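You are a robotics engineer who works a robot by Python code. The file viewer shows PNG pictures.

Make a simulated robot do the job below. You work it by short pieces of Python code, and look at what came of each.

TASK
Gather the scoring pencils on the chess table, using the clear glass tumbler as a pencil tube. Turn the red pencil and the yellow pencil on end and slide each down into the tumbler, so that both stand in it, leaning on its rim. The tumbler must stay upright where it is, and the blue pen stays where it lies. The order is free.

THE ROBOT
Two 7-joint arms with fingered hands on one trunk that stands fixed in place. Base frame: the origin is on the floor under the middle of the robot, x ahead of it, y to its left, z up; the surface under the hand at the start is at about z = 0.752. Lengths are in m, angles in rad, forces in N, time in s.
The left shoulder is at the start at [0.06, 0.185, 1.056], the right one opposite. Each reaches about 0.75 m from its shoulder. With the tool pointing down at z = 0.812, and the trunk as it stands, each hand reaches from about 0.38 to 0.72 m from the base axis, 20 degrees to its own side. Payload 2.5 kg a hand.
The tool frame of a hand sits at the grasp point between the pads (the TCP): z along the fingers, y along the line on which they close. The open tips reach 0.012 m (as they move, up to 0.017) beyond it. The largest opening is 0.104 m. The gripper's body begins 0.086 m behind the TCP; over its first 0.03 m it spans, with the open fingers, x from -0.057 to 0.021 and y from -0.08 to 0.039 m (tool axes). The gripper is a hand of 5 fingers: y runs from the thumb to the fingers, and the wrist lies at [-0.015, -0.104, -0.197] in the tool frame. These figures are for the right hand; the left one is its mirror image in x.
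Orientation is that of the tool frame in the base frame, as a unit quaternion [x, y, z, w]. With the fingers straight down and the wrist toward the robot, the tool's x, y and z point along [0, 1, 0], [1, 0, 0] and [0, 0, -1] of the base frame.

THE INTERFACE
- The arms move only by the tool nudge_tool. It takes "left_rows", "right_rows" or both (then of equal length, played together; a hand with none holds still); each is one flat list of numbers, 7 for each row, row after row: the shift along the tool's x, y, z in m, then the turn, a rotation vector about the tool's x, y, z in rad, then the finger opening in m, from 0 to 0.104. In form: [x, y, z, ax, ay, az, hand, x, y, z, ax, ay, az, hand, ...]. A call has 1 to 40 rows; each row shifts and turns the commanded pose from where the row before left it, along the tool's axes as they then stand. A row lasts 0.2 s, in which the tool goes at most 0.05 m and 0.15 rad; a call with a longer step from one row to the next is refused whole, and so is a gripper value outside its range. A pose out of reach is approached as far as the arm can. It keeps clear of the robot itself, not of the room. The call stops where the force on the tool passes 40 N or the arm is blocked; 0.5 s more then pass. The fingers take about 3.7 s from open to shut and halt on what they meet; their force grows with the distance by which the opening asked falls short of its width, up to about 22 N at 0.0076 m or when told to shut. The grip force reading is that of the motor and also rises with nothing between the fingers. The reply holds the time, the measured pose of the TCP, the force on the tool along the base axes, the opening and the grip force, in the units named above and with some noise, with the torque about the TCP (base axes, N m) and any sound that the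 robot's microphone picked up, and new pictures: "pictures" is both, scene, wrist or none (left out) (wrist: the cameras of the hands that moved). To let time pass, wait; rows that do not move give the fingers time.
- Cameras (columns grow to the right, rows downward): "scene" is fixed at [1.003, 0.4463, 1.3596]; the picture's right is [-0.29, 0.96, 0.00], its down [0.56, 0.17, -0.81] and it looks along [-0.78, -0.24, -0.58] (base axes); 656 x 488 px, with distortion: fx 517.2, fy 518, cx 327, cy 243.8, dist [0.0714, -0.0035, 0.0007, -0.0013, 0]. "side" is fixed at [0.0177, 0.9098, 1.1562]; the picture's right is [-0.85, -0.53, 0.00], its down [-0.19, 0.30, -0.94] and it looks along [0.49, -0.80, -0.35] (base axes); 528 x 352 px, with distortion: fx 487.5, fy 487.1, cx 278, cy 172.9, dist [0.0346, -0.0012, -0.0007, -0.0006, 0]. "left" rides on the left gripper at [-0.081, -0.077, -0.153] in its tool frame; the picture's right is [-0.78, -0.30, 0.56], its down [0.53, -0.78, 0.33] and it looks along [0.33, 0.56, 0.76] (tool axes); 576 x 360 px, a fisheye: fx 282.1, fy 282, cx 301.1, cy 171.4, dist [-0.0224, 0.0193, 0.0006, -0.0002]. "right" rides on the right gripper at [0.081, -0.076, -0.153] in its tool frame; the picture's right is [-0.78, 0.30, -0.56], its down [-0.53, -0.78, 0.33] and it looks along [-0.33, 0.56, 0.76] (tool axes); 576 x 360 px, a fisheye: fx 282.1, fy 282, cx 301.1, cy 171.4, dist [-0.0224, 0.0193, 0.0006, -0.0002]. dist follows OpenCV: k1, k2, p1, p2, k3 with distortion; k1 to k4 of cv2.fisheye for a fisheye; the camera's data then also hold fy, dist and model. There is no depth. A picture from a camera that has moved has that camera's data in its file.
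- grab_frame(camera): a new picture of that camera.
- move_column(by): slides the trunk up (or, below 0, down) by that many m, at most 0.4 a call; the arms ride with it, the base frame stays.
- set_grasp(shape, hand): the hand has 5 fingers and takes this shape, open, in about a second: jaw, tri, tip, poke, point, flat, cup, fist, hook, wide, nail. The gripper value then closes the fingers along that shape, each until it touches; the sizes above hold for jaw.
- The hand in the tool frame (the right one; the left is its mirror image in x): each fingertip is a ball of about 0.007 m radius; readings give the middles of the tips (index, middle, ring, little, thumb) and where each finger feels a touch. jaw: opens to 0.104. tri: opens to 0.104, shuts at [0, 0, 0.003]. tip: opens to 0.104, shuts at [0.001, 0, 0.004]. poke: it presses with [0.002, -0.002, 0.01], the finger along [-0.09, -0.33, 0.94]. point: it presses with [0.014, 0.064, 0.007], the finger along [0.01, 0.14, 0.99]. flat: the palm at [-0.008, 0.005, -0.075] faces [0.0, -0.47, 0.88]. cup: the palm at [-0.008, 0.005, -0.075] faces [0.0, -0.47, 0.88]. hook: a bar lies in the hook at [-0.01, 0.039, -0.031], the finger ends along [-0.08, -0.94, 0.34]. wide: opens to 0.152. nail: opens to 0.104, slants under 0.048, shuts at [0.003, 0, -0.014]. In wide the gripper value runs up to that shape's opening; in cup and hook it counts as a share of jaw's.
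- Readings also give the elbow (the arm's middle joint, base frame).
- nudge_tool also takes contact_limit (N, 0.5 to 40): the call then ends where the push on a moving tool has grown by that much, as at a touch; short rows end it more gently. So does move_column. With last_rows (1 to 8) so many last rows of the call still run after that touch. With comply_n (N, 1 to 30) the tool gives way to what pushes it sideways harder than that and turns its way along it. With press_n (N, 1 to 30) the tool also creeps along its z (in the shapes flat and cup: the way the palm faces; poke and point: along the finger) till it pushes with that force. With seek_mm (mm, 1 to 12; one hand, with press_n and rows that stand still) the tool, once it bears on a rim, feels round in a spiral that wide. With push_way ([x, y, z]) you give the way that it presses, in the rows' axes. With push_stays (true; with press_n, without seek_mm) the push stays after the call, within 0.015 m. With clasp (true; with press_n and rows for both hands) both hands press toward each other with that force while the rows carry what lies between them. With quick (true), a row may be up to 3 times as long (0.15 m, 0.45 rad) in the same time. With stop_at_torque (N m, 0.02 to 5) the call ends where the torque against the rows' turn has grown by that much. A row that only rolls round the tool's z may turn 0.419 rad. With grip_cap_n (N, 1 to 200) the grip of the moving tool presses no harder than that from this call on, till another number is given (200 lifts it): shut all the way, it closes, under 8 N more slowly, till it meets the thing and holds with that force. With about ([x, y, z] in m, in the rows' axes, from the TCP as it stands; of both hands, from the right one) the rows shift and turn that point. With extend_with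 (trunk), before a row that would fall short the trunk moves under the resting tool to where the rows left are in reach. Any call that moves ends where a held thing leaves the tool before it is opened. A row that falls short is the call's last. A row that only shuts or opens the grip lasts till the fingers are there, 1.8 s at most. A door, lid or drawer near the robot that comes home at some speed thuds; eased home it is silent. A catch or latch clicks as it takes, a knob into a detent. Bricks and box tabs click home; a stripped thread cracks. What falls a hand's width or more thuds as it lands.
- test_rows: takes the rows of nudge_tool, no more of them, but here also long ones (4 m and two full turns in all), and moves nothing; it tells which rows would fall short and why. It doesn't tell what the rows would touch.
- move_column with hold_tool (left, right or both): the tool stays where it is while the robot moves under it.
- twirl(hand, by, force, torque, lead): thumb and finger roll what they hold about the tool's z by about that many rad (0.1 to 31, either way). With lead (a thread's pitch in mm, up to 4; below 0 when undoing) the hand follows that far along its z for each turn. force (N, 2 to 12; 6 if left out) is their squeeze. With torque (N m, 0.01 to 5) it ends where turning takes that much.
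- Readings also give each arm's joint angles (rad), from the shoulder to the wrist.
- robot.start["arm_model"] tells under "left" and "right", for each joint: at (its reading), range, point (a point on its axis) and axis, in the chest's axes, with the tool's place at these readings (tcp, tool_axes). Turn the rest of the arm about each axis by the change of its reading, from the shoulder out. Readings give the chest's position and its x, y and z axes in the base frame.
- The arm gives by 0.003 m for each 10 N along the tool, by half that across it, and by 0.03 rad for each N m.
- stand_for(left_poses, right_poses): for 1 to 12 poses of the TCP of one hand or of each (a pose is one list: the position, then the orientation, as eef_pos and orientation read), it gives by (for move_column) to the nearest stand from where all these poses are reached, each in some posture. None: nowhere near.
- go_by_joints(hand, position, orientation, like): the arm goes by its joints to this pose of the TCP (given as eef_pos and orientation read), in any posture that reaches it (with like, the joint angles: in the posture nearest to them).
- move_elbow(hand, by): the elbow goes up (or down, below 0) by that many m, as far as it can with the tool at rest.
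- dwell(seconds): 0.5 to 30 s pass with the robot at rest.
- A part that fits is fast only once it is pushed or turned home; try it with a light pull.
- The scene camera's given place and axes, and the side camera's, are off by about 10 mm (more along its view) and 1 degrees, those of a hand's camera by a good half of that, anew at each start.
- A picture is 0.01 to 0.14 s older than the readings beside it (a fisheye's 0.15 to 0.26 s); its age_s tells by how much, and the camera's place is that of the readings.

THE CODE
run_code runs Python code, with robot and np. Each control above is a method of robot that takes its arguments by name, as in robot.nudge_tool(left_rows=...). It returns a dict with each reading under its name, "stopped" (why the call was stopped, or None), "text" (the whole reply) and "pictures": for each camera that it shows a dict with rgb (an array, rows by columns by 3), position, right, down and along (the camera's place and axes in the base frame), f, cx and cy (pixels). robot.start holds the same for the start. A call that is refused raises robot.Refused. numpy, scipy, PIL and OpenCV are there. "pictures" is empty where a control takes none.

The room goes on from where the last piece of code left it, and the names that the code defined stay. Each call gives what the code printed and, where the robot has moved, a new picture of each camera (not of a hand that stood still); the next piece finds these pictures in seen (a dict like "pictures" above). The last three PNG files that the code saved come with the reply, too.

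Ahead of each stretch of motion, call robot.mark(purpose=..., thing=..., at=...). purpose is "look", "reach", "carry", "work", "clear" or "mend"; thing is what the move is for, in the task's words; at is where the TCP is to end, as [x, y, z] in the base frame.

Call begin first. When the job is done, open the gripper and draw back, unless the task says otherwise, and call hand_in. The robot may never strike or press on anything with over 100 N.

Request:
begin()

```text
The code runs in /workdir/runs/start0.
time_s: 0.0
left_eef_pos: [0.3575, 0.4016, 1.0757]
left_orientation: [0.707, 0.707, 0.0, 0.0]
left_force: [0.2, 0.4, -0.6]
left_moment: [0.03, -0.01, -0.01]
left_gripper_width: 0.1035
left_gripper_force: 0.0
left_shape: jaw
left_fingertips: [[-0.0057, 0.0577, 0.003], [0.0114, 0.0584, 0.0042], [0.0278, 0.0611, 0.0006], [0.0425, 0.0567, -0.019], [0.0001, -0.0593, 0.002]]
left_joint angles: [0.0, 1.651, 0.812, 1.745, 1.662, -1.719, 0.234]
left_elbow: [0.0755, 0.4546, 1.0941]
right_eef_pos: [0.4418, 0.0553, 1.0404]
right_orientation: [0.707, 0.707, 0.0, 0.001]
right_force: [0.7, 0.9, 0.1]
right_moment: [0.01, 0.01, 0.01]
right_gripper_width: 0.1035
right_gripper_force: 0.0
right_shape: jaw
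right_fingertips: [[0.0058, 0.0586, 0.0026], [-0.0102, 0.0594, 0.0039], [-0.0284, 0.0584, -0.0002], [-0.0427, 0.0576, -0.0188], [-0.0006, -0.0579, 0.0021]]
right_joint angles: [2.068, 0.164, -1.459, 1.58, -1.719, 1.656, -1.737]
right_elbow: [0.2945, -0.2069, 1.1868]
trunk travel left (down, up): [-0.611, 0.239]
chest position: [0.0038, 0.003, 1.0556]
chest axes: [[1.0, 0.0004, -0.003], [-0.0004, 1.0, -0.0022], [0.003, 0.0023, 1.0]]
at 0 s; pictures: scene, right, left, side
```

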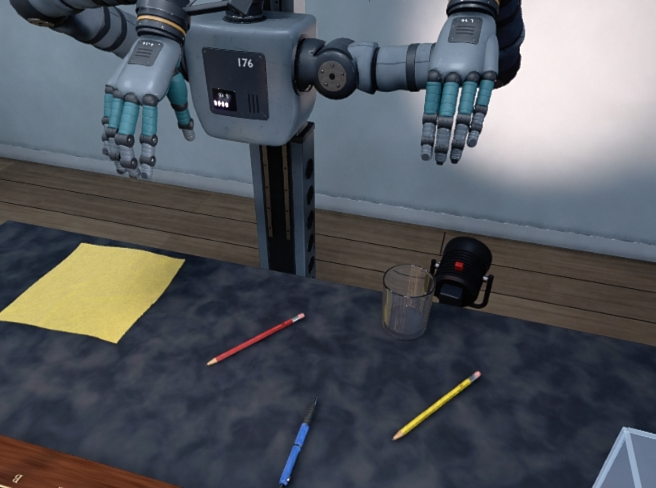

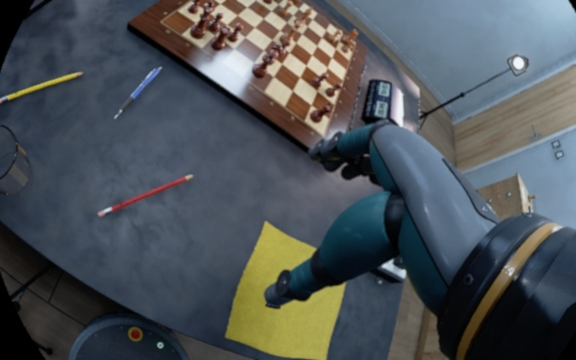

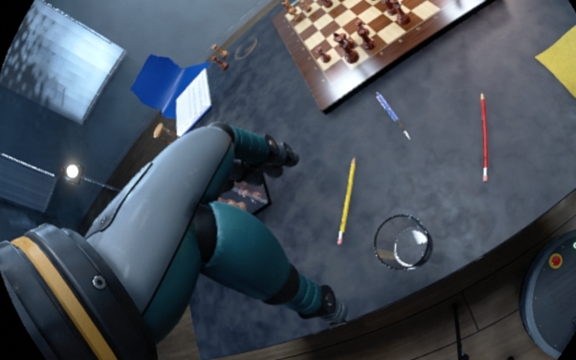

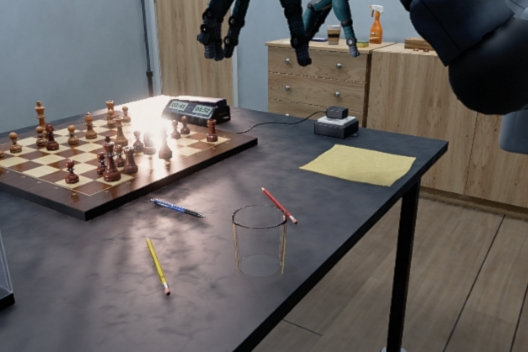

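```python
import numpy as np, cv2
from PIL import Image
S=robot.start
print(S.keys())
for k,v in S['pictures'].items():
    print(k,{a:(b if a!='rgb' else b.shape) for a,b in v.items()})
print(S['arm_model'])
P0=S['pictures']
for k in P0:
    Image.fromarray(P0[k]['rgb']).resize((P0[k]['rgb'].shape[1]*3,P0[k]['rgb'].shape[0]*3),Image.BICUBIC).save(f'{k}0.png')
```

```text
dict_keys(['stopped', 'text', 'time_s', 'left_eef_pos', 'left_orientation', 'left_force', 'left_moment', 'left_gripper_width', 'left_gripper_force', 'left_shape', 'left_fingertips', 'left_joint angles', 'left_elbow', 'right_eef_pos', 'right_orientation', 'right_force', 'right_moment', 'right_gripper_width', 'right_gripper_force', 'right_shape', 'right_fingertips', 'right_joint angles', 'right_elbow', 'trunk travel left (down, up)', 'chest position', 'chest axes', 'pictures', 'arm_model'])
scene {'position': array([1.003 , 0.4463, 1.3596]), 'right': array([-0.2924,  0.9563,  0.    ]), 'down': array([ 0.5551,  0.1697, -0.8143]), 'along': array([-0.7787, -0.2381, -0.5805]), 'f': 517.2, 'cx': 327.0, 'cy': 243.8, 'fy': 518.0, 'dist': array([ 0.0714, -0.0035,  0.0007, -0.0013,  0.    ]), 'model': 'radial', 'age_s': 0.047, 'rgb': (488, 656, 3)}
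right {'position': array([0.366 , 0.1369, 1.1933]), 'right': array([ 0.2966, -0.7758,  0.5569]), 'down': array([-0.7767, -0.5352, -0.3319]), 'along': array([ 0.5556, -0.3341, -0.7613]), 'f': 282.1, 'cx': 301.1, 'cy': 171.4, 'fy': 282.0, 'dist': array([-0.0224,  0.0193,  0.0006, -0.0002]), 'model': 'fisheye', 'age_s': 0.188, 'rgb': (360, 576, 3)}
left {'position': array([0.281 , 0.3194, 1.2281]), 'right': array([-0.2946, -0.7773, -0.5559]), 'down': array([-0.7783,  0.5326, -0.3322]), 'along': array([ 0.5544,  0.3348, -0.762 ]), 'f': 282.1, 'cx': 301.1, 'cy': 171.4, 'fy': 282.0, 'dist': array([-0.0224,  0.0193,  0.0006, -0.0002]), 'model': 'fisheye', 'age_s': 0.18, 'rgb': (360, 576, 3)}
side {'position': array([0.0177, 0.9098, 1.1562]), 'right': array([-0.8492, -0.5281,  0.    ]), 'down': array([-0.1851,  0.2977, -0.9365]), 'along': array([ 0.4946, -0.7953, -0.3505]), 'f': 487.5, 'cx': 278.0, 'cy': 172.9, 'fy': 487.1, 'dist': array([ 0.0346, -0.0012, -0.0007, -0.0006,  0.    ]), 'model': 'radial', 'age_s': 0.102, 'rgb': (352, 528, 3)}
{'left': {'at': [0.00035, 1.65195, 0.81158, 1.74463, 1.66208, -1.7195, 0.23405], 'range': [[-1.15192, 2.96706], [-0.40143, 2.56563], [-2.56563, 2.56563], [0.03491, 2.51327], [-2.86234, 2.86234], [-2.00713, 2.00713], [-3.00197, 3.00197]], 'point': [[0.0568, 0.1224, 0.0004], [0.0568, 0.1826, 0.0005], [0.0568, 0.2633, 0.0073], [0.0705, 0.4505, 0.0375], [0.128, 0.451, 0.0988], [0.2451, 0.4108, 0.2201], [0.2784, 0.411, 0.1764]], 'axis': [[0.0, -1.0, -0.0022], [1.0, 0.0, 0.0034], [0.0003, -0.9965, -0.0833], [0.7277, 0.0573, -0.6835], [-0.6756, 0.2319, -0.6998], [-0.1842, -0.9722, -0.1443], [-0.6059, -0.0033, 0.7956]], 'slides': [False, False, False, False, False, False, False], 'tcp': [0.3506, 0.3966, 0.0234], 'tool_axes': [[-0.0004, 1.0, 0.0038],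 [1.0, 0.0003, 0.0051], [0.0051, 0.0038, -1.0]]}, 'right': {'at': [2.06856, 0.16336, -1.45962, 1.58022, -1.71845, 1.65632, -1.73713], 'range': [[-1.15192, 2.96706], [-0.40143, 2.56563], [-2.56563, 2.56563], [0.03491, 2.51327], [-2.86234, 2.86234], [-2.00713, 2.00713], [-3.00197, 3.00197]], 'point': [[0.0568, -0.1272, -0.0001], [0.0568, -0.1874, -0.0003], [0.1269, -0.2006, 0.0381], [0.2923, -0.212, 0.1311], [0.3161, -0.135, 0.1547], [0.3301, 0.0353, 0.1846], [0.3634, 0.0354, 0.1409]], 'axis': [[0.0, -1.0, -0.0022], [0.4802, 0.002, -0.8772], [0.8655, -0.1638, 0.4734], [-0.4931, -0.1115, 0.8628], [0.0803, 0.9817, 0.1727], [-0.7843, 0.1692, -0.5969], [0.6061, 0.0034, -0.7954]], 'slides': [False, False, False, False, False, False, False], 'tcp': [0.4356, 0.0511, -0.012], 'tool_axes': [[0.0009, 1.0, 0.0049], [1.0, -0.0009, 0.0054], [0.0054, 0.0049, -1.0]]}}
at 0 s; pictures: right0.png, left0.png, side0.png
```

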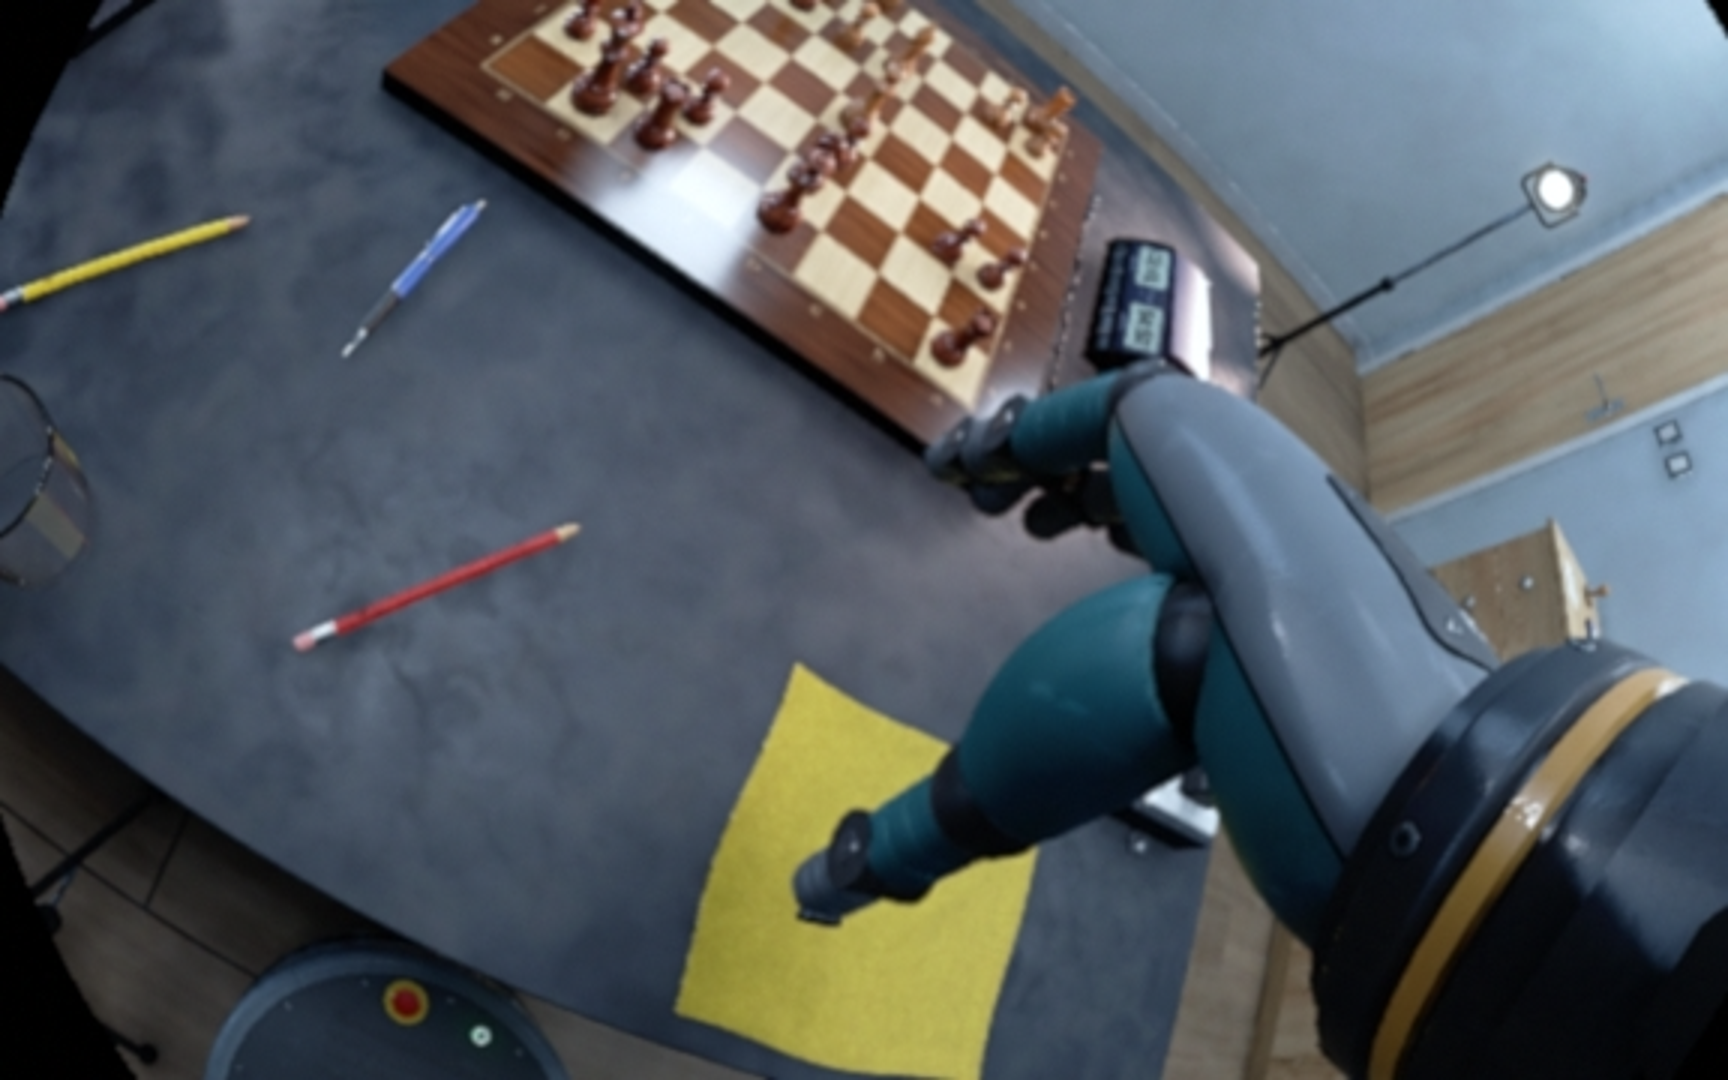

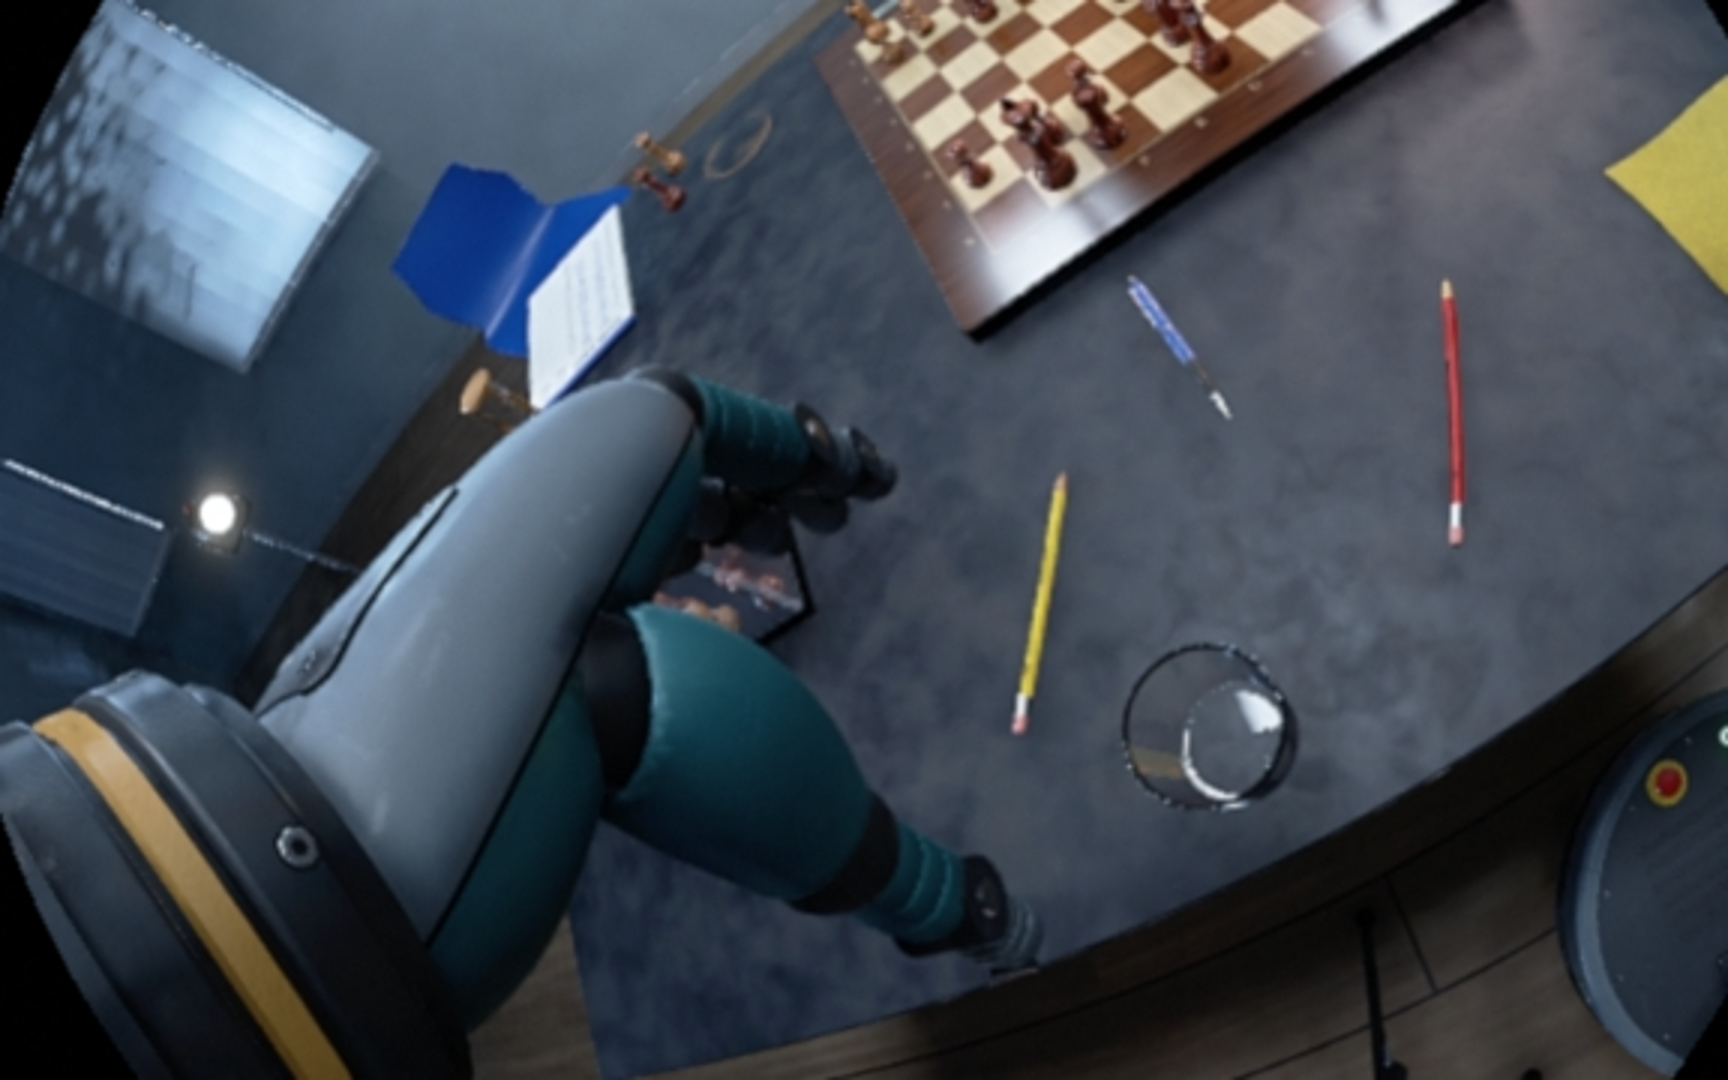

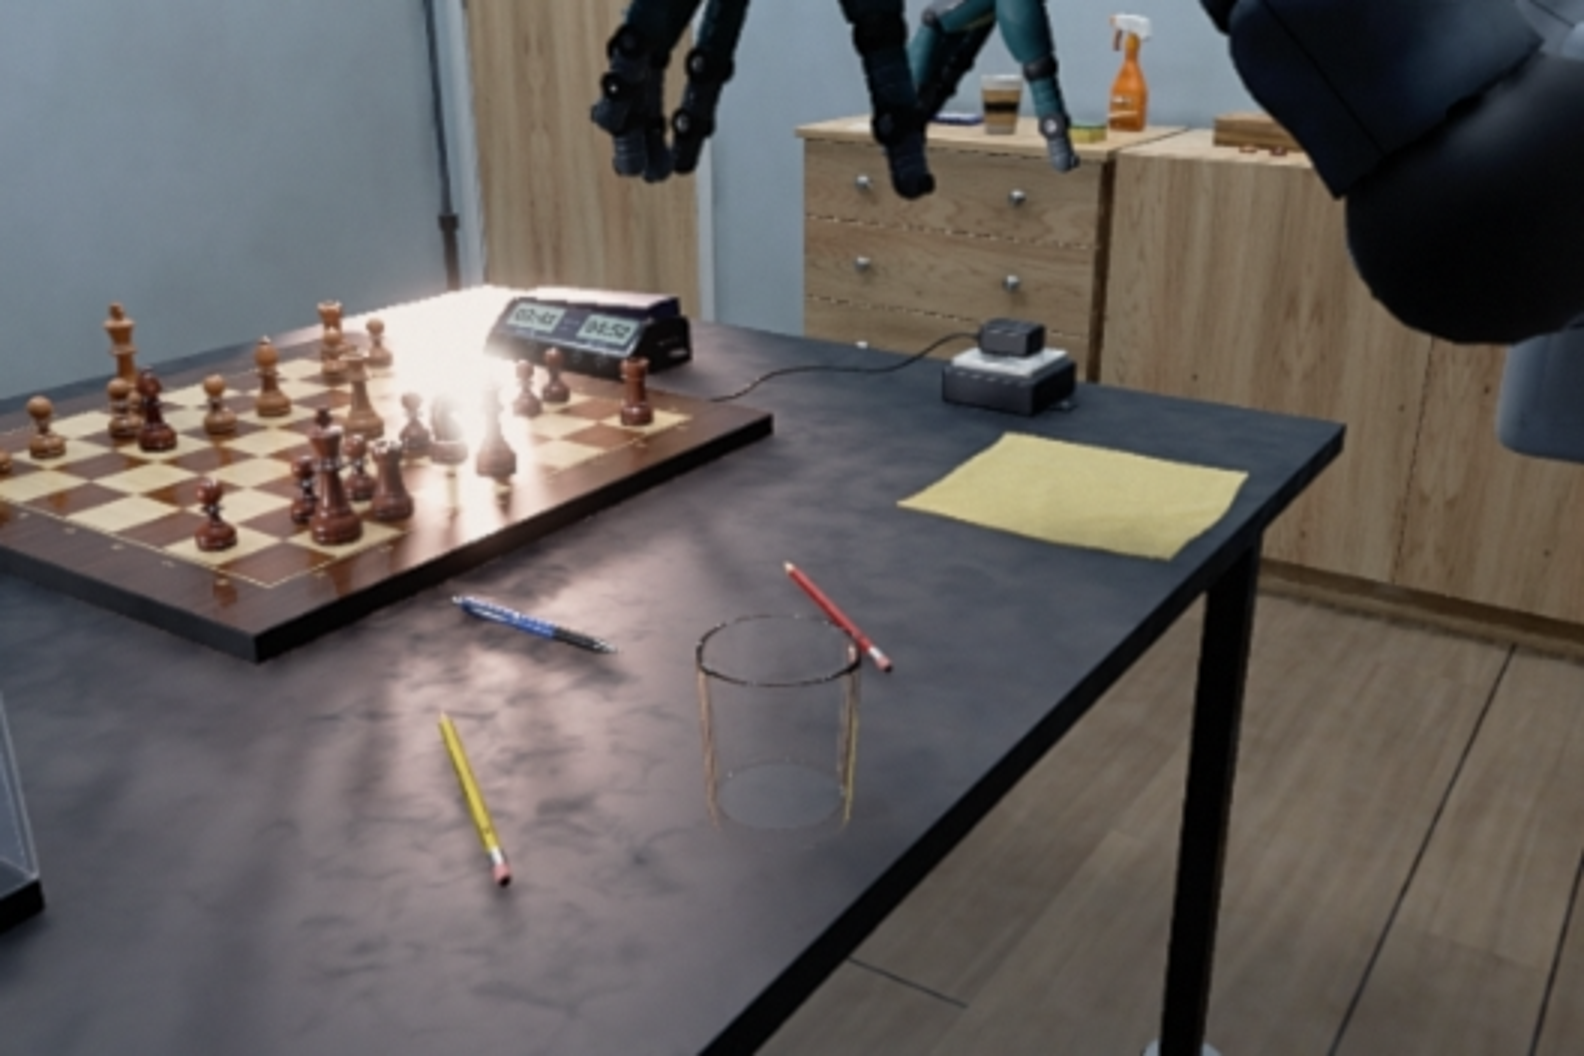

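View /workdir/runs/start0/scene0.png

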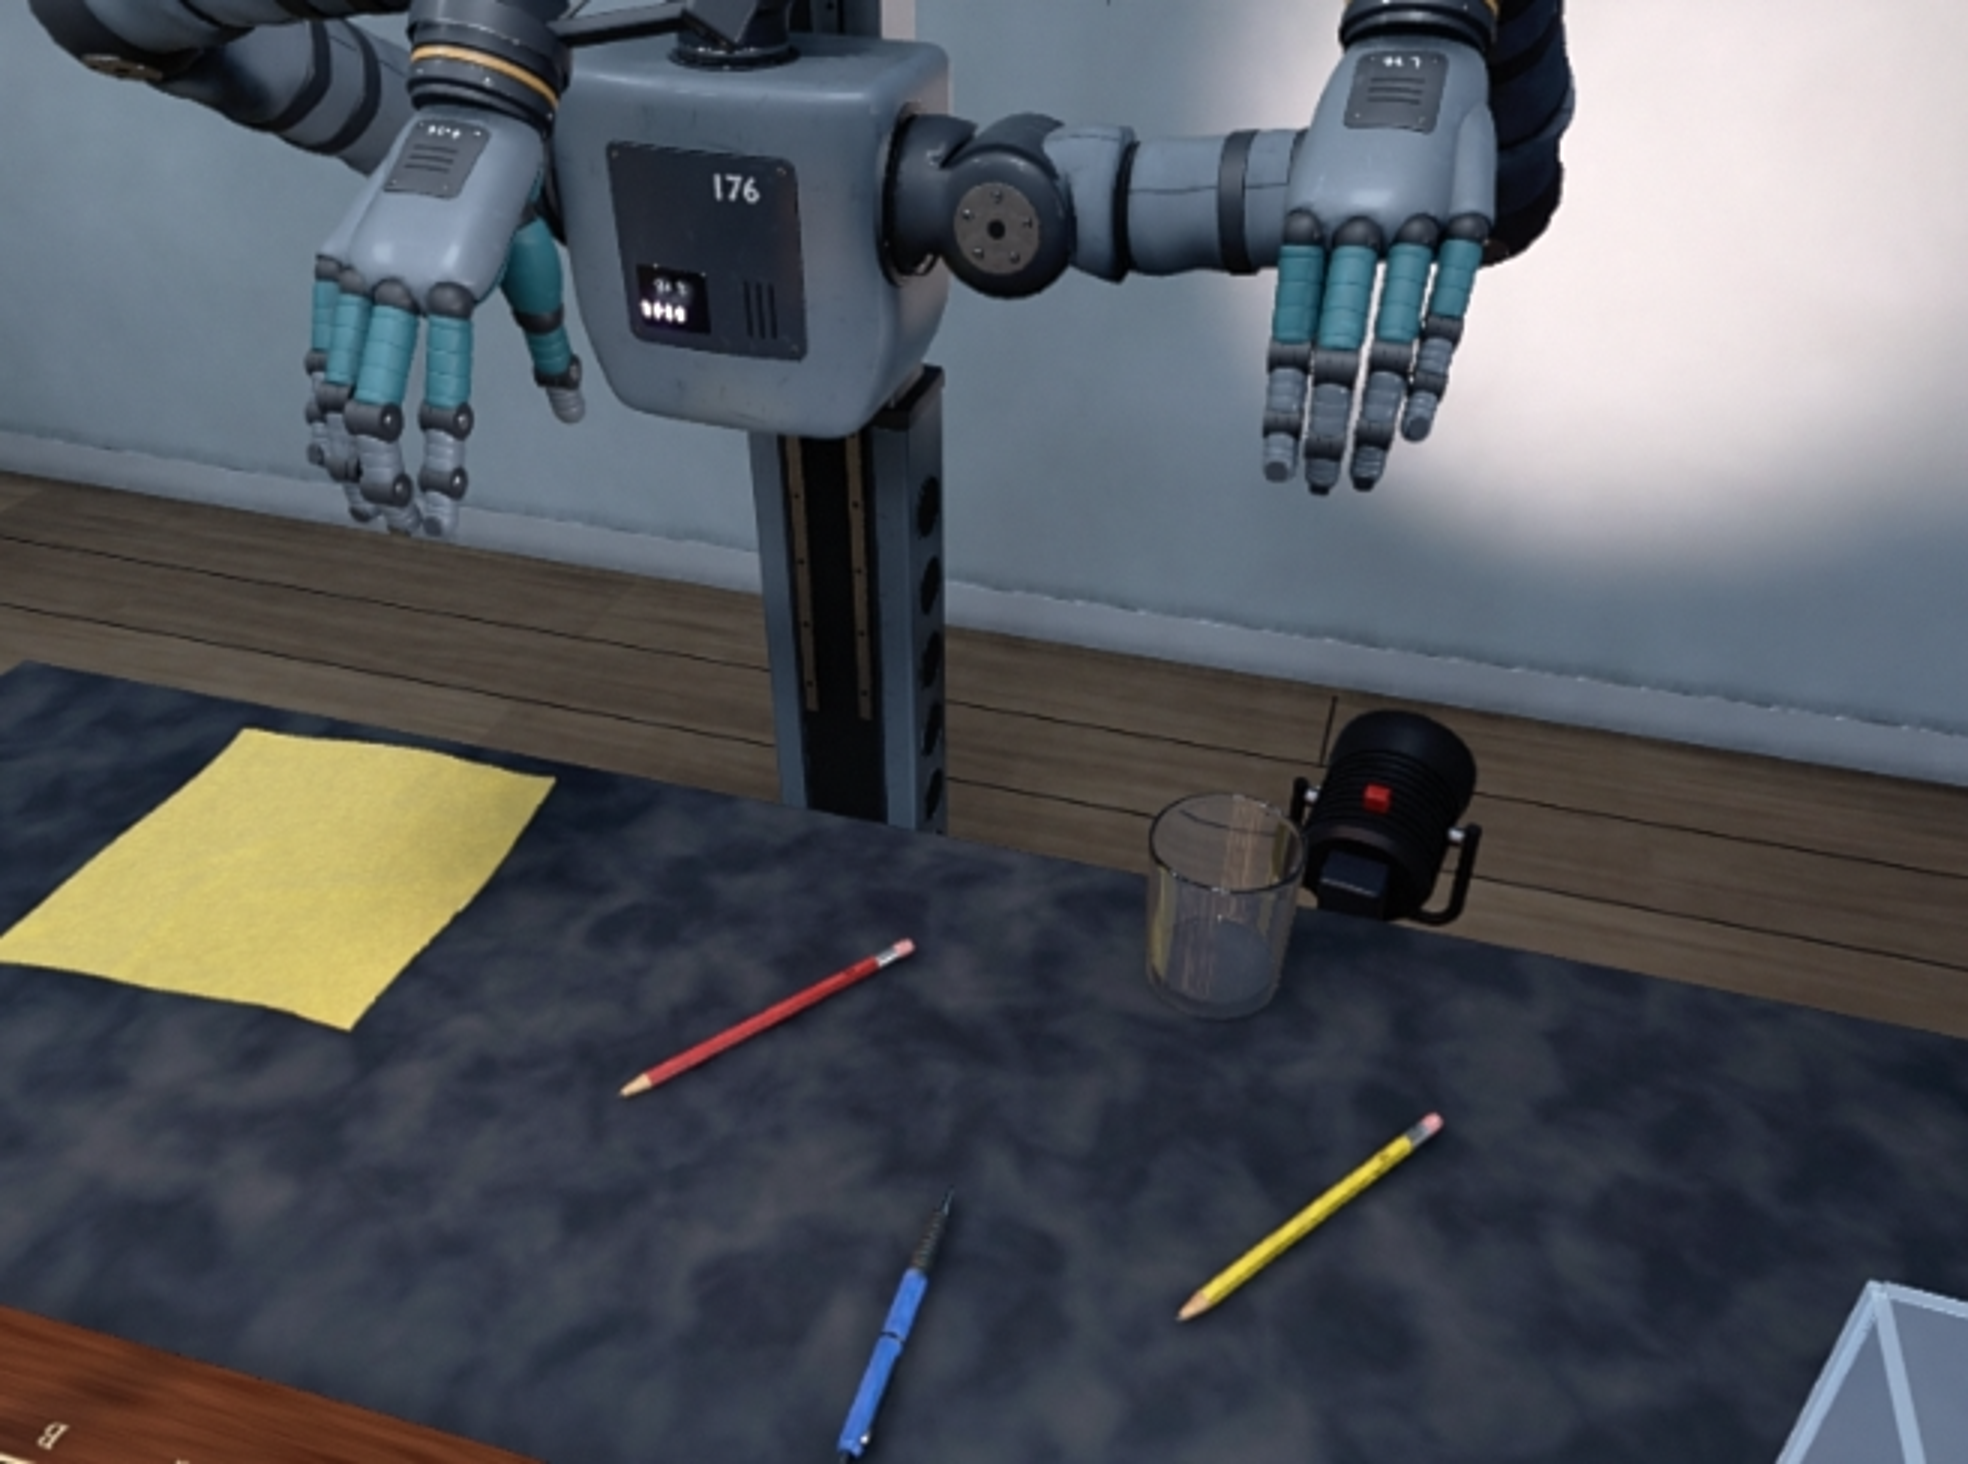

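```python
from scipy.spatial.transform import Rotation as R
from scipy.optimize import least_squares
np.set_printoptions(precision=4,suppress=True,linewidth=160)
def Kd(c): return np.array([[c['f'],0,c['cx']],[0,c['fy'],c['cy']],[0,0,1.]]), np.array(c['dist'],float)
def Rc(c): return np.array([c['right'],c['down'],c['along']],float).T
def ray(c,u,v):
    K,d=Kd(c); p=np.array([[[u,v]]],float)
    q=(cv2.fisheye.undistortPoints(p,K,d) if c['model']=='fisheye' else cv2.undistortPoints(p,K,d))[0,0]
    r=Rc(c)@np.array([q[0],q[1],1]); return np.array(c['position'],float), r/np.linalg.norm(r)
def proj(c,P):
    K,d=Kd(c); P=np.atleast_2d(P); X=(P-np.array(c['position']))@Rc(c)
    X=X.reshape(-1,1,3).astype(float)
    if c['model']=='fisheye': q=cv2.fisheye.projectPoints(X,np.zeros(3),np.zeros(3),K,d)[0]
    else: q=cv2.projectPoints(X,np.zeros(3),np.zeros(3),K,d)[0]
    return q.reshape(-1,2)
def onz(c,u,v,z):
    o,r=ray(c,u,v); return o+r*(z-o[2])/r[2]
def tri(obs):
    A=np.zeros((3,3));b=np.zeros(3)
    for c,u,v in obs:
        o,r=ray(c,u,v); M=np.eye(3)-np.outer(r,r); A+=M;b+=M@o
    return np.linalg.solve(A,b)
def d3(u,v): return ((u+.5)/3-.5,(v+.5)/3-.5)
OB={
'red_tip':{'scene':(620,1097),'side':(785,563),'left':(1446,277),'right':(582,527)},
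'red_er':{'scene':(913,943),'side':(889,668),'left':(1456,546),'right':(294,645)},
'yel_tip':{'scene':(1177,1321),'side':(442,711),'left':(1063,470),'right':(252,218)},
'yel_er':{'scene':(1440,1117),'side':(504,883),'left':(1018,734)},
'pen_tip':{'scene':(953,1187),'side':(618,651),'left':(1231,419),'right':(343,357)},
'pen_end':{'side':(452,598),'left':(1130,276),'right':(486,201)},
'cloth1':{'scene':(351,1031),'side':(897,503),'left':(1605,172),'right':(797,661)},
'cloth2':{'scene':(556,778),'side':(1171,559),'right':(676,1012)},
'board':{'side':(256,662),'left':(977,342),'right':(383,88)},
'rim':{'scene':(1227,842),'side':(778,650),'left':(1208,726)},
}
for n,o in OB.items():
    print(n,'tri',tri([(P0[k],*d3(*p)) for k,p in o.items()]))
    if n!='rim':
        for k,p in o.items(): print('   ',k,onz(P0[k],*d3(*p),0.756))
```

```text
red_tip tri [0.5473 0.1219 0.7625]
    scene [0.5467 0.1172 0.756 ]
    side [0.5659 0.0968 0.756 ]
    left [0.5395 0.1223 0.756 ]
    right [0.5538 0.1235 0.756 ]
red_er tri [0.405  0.2233 0.7628]
    scene [0.3994 0.2212 0.756 ]
    side [0.4169 0.205  0.756 ]
    left [0.3963 0.225  0.756 ]
    right [0.4127 0.2226 0.756 ]
yel_tip tri [0.5888 0.4057 0.7606]
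    scene [0.589  0.4085 0.756 ]
    side [0.6084 0.3892 0.756 ]
    left [0.5813 0.4073 0.756 ]
    right [0.5934 0.4054 0.756 ]
yel_er tri [0.4415 0.5078 0.7625]
    scene [0.4394 0.5107 0.756 ]
    side [0.4575 0.4959 0.756 ]
    left [0.4367 0.5073 0.756 ]
pen_tip tri [0.5518 0.2941 0.7619]
    scene [0.5509 0.2938 0.756 ]
    side [0.5738 0.2741 0.756 ]
    left [0.5433 0.2955 0.756 ]
    right [0.5567 0.2942 0.756 ]
pen_end tri [0.6894 0.2939 0.7675]
    side [0.7235 0.269  0.756 ]
    left [0.6866 0.2943 0.756 ]
    right [0.7019 0.2959 0.756 ]
cloth1 tri [ 0.5449 -0.0287  0.7612]
    scene [ 0.5456 -0.0376  0.756 ]
    side [ 0.5603 -0.0572  0.756 ]
    left [ 0.5332 -0.0278  0.756 ]
    right [ 0.5531 -0.024   0.756 ]
cloth2 tri [ 0.3319 -0.0369  0.7637]
    scene [ 0.3209 -0.0472  0.756 ]
    side [ 0.3317 -0.0579  0.756 ]
    right [ 0.3378 -0.0345  0.756 ]
board tri [0.7255 0.4172 0.7627]
    side [0.753  0.4031 0.756 ]
    left [0.7209 0.4186 0.756 ]
    right [0.7319 0.4182 0.756 ]
rim tri [0.3705 0.385  0.8491]
at 0 s; pictures: none, as the robot has not moved
```

```python
from PIL import ImageDraw
def grab(cam,n=4):
    fs=[]
    for i in range(n):
        r=robot.grab_frame(camera=cam); c=r['pictures'][cam]; fs.append(c['rgb'].astype(float))
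    c=dict(c); c['rgb']=np.clip(np.mean(fs,0),0,255).astype(np.uint8); return c
def crop(c,box,s=8,pts=None,gamma=1.0,grid=10):
    x0,y0,x1,y1=box
    a=(255*(c['rgb']/255.)**gamma).astype(np.uint8)
    im=Image.fromarray(a).crop(box).resize(((x1-x0)*s,(y1-y0)*s),Image.BICUBIC)
    d=ImageDraw.Draw(im)
    if grid:
        for x in range((x0//grid+1)*grid,x1,grid):
            X=(x-x0+.5)*s; d.line([X,0,X,8],fill=(255,255,0)); d.text((X+2,8),str(x),fill=(255,255,0))
        for y in range((y0//grid+1)*grid,y1,grid):
            Y=(y-y0+.5)*s; d.line([0,Y,8,Y],fill=(255,255,0)); d.text((10,Y-5),str(y),fill=(255,255,0))
    if pts is not None:
        for u,v in pts:
            X=(u-x0+.5)*s;Y=(v-y0+.5)*s; d.ellipse([X-2,Y-2,X+2,Y+2],fill=(0,255,0))
    return im
def pose(r,h): return np.array(r[h+'_eef_pos'],float),R.from_quat(r[h+'_orientation'])
def tips(r,h):
    p,q=pose(r,h); return p+q.apply(np.array(r[h+'_fingertips']))
A={k:grab(k) for k in ['scene','side','left','right']}
r0=robot.grab_frame(camera='scene'); print(r0['text'])
T=np.vstack([tips(S,'left'),tips(S,'right')])
crop(A['scene'],(90,110,500,195),4,proj(A['scene'],T),0.7,20).save('a.png')
crop(A['side'],(185,0,375,80),8,proj(A['side'],T),0.5).save('b.png')
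im=Image.new('RGB',(1400,1100))
im.paste(crop(A['left'],(230,120,370,340),5,proj(A['left'],T[:5]),0.6),(0,0))
im.paste(crop(A['right'],(250,110,390,330),5,proj(A['right'],T[5:]),0.6),(700,0));im.save('c.png')
```

```text
taken
at 0 s; pictures: a.png, b.png, c.png
```

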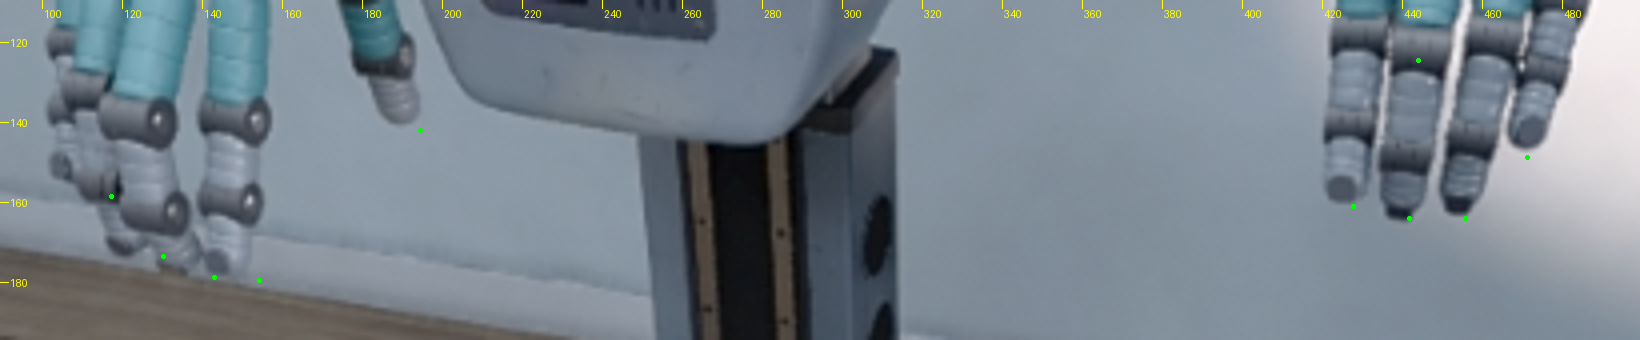

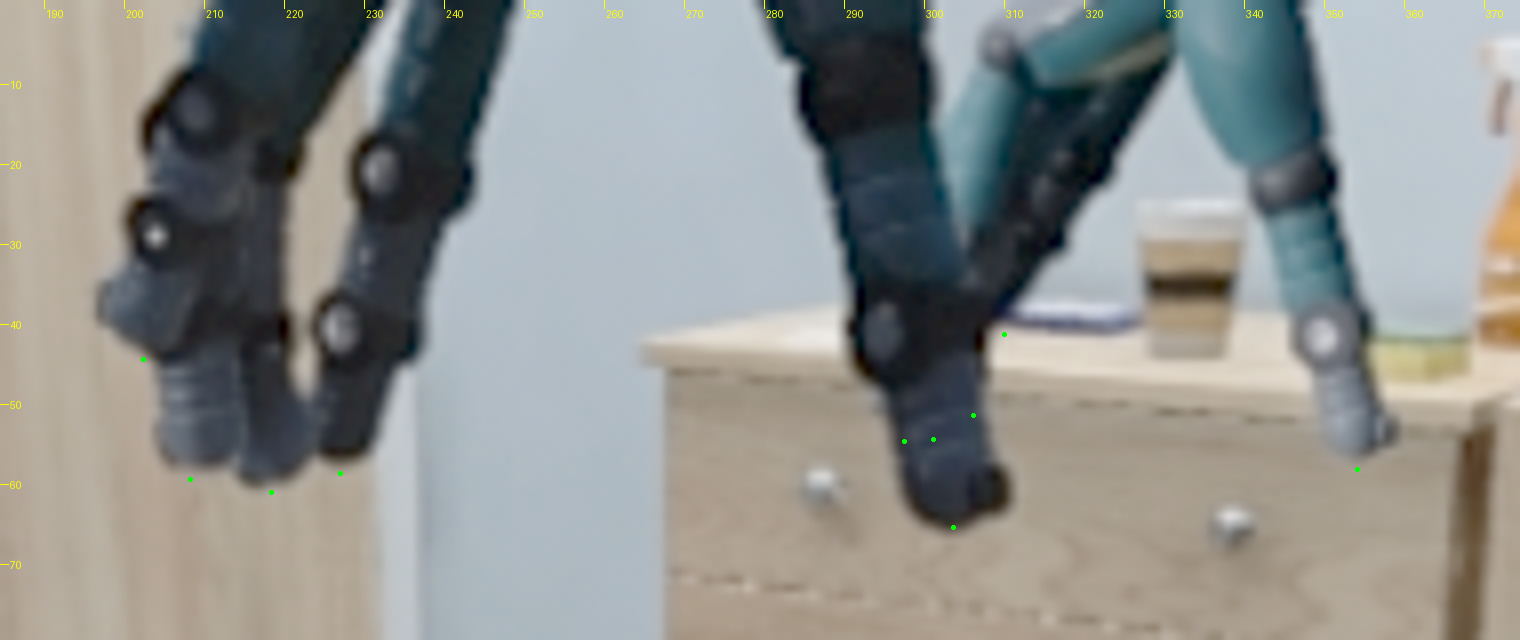

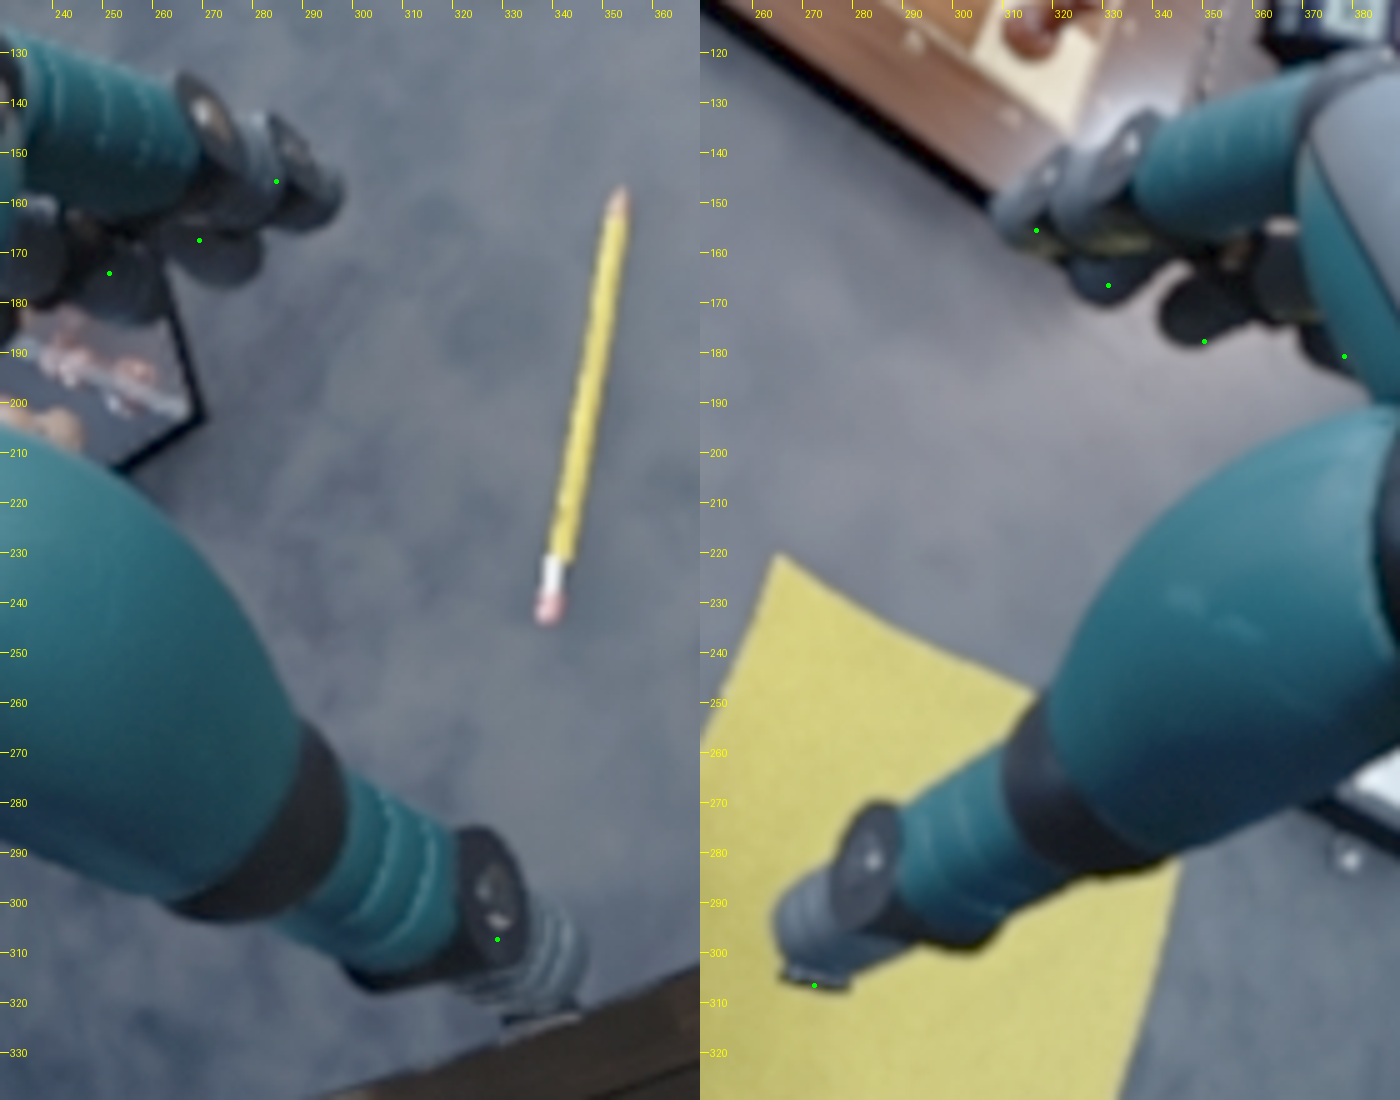

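```python
TL=tips(S,'left');TR=tips(S,'right')
KN=[('scene',TL[0],(425.7,154.5)),('scene',TL[1],(439.8,158.7)),('scene',TL[2],(454.8,158)),('scene',TL[3],(472,140.8)),
('scene',TR[0],(144.3,173.5)),('scene',TR[1],(133.8,172.7)),('scene',TR[2],(121,168.2)),('scene',TR[3],(106.5,150.2)),('scene',TR[4],(189,135.8)),
('side',TL[3],(202.4,37.4)),('side',TL[2],(209.5,52.6)),('side',TL[1],(218.9,54.9)),('side',TL[0],(227.6,52.6)),('side',TL[4],(303.3,59.5)),('side',TR[4],(353.5,52.9)),
('left',TL[0],(289.5,157.5)),('left',TL[1],(274.5,169)),('left',TL[2],(254.5,176)),('left',TL[4],(336.5,311)),
('right',TR[0],(316,151.5)),('right',TR[1],(331,162.5)),('right',TR[2],(349,171)),('right',TR[4],(274.5,294.5))]
cams=['scene','side','left','right']
def corr(c,x):
    c=dict(c); M=Rc(c); c['position']=np.array(c['position'])+M@x[:3]
    M=M@R.from_rotvec(x[3:6]).as_matrix(); c['right'],c['down'],c['along']=M.T; return c
names=list(OB)
X0=np.concatenate([np.zeros(24)]+[tri([(P0[k],*d3(*p)) for k,p in OB[n].items()]) for n in names]+[[0.752]])
def res(x):
    C={k:corr(P0[k],x[6*i:6*i+6]) for i,k in enumerate(cams)}; e=[]
    for i,k in enumerate(cams):
        s=1 if i<2 else .6
        e+=list(x[6*i:6*i+3]/(np.array([.006,.006,.01])*s))+list(x[6*i+3:6*i+6]/(.011*s))
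    for j,n in enumerate(names):
        P=x[24+3*j:27+3*j]
        for k,p in OB[n].items(): e+=list((proj(C[k],P)[0]-d3(*p))/0.7)
        if n[:3] in('red','yel'): e.append((P[2]-x[-1]-.004)/.0007)
        if n in('board',): e.append((P[2]-x[-1])/.001)
        if n[:5]=='cloth': e.append((P[2]-x[-1]-.001)/.002)
    for k,P,p in KN: e+=list((proj(C[k],P)[0]-p)/(1.5 if k in('scene','side') else 3))
    e.append((x[-1]-.752)/.005)
    return np.array(e)
sol=least_squares(res,X0);x=sol.x
CX={k:x[6*i:6*i+6] for i,k in enumerate(cams)}
print(CX,sol.cost,len(sol.fun),'table',x[-1])
PT={n:x[24+3*j:27+3*j] for j,n in enumerate(names)}
for n in PT: print(n,PT[n])
print(np.linalg.norm(PT['red_tip']-PT['red_er']),np.linalg.norm(PT['yel_tip']-PT['yel_er']))
crop(A['scene'],(365,250,455,350),10,None,0.6).save('a.png')
crop(A['side'],(215,190,305,290),10,None,0.8).save('b.png')
crop(A['left'],(360,200,450,290),10,None,0.6).save('c.png')
```

```text
{'scene': array([ 0.0043,  0.0026,  0.0167, -0.0041,  0.0012, -0.0003]), 'side': array([ 0.004 ,  0.0017, -0.0066, -0.0117, -0.004 , -0.0087]), 'left': array([-0.0036, -0.0011,  0.0037,  0.0016, -0.0036, -0.0038]), 'right': array([-0.0001,  0.0013, -0.0122, -0.0113, -0.0029,  0.0042])} 18.1802158532501 148 table 0.75174281249627
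red_tip [0.5459 0.1264 0.7556]
red_er [0.4024 0.2284 0.7556]
yel_tip [0.5873 0.4115 0.7558]
yel_er [0.4416 0.5116 0.7557]
pen_tip [0.5504 0.2998 0.756 ]
pen_end [0.6949 0.299  0.7563]
cloth1 [ 0.5433 -0.0258  0.753 ]
cloth2 [ 0.323  -0.0353  0.7525]
board [0.7306 0.4244 0.7522]
rim [0.3715 0.3885 0.8419]
0.17602477061388638 0.1767604944256825
at 0 s; pictures: a.png, b.png, c.png
```

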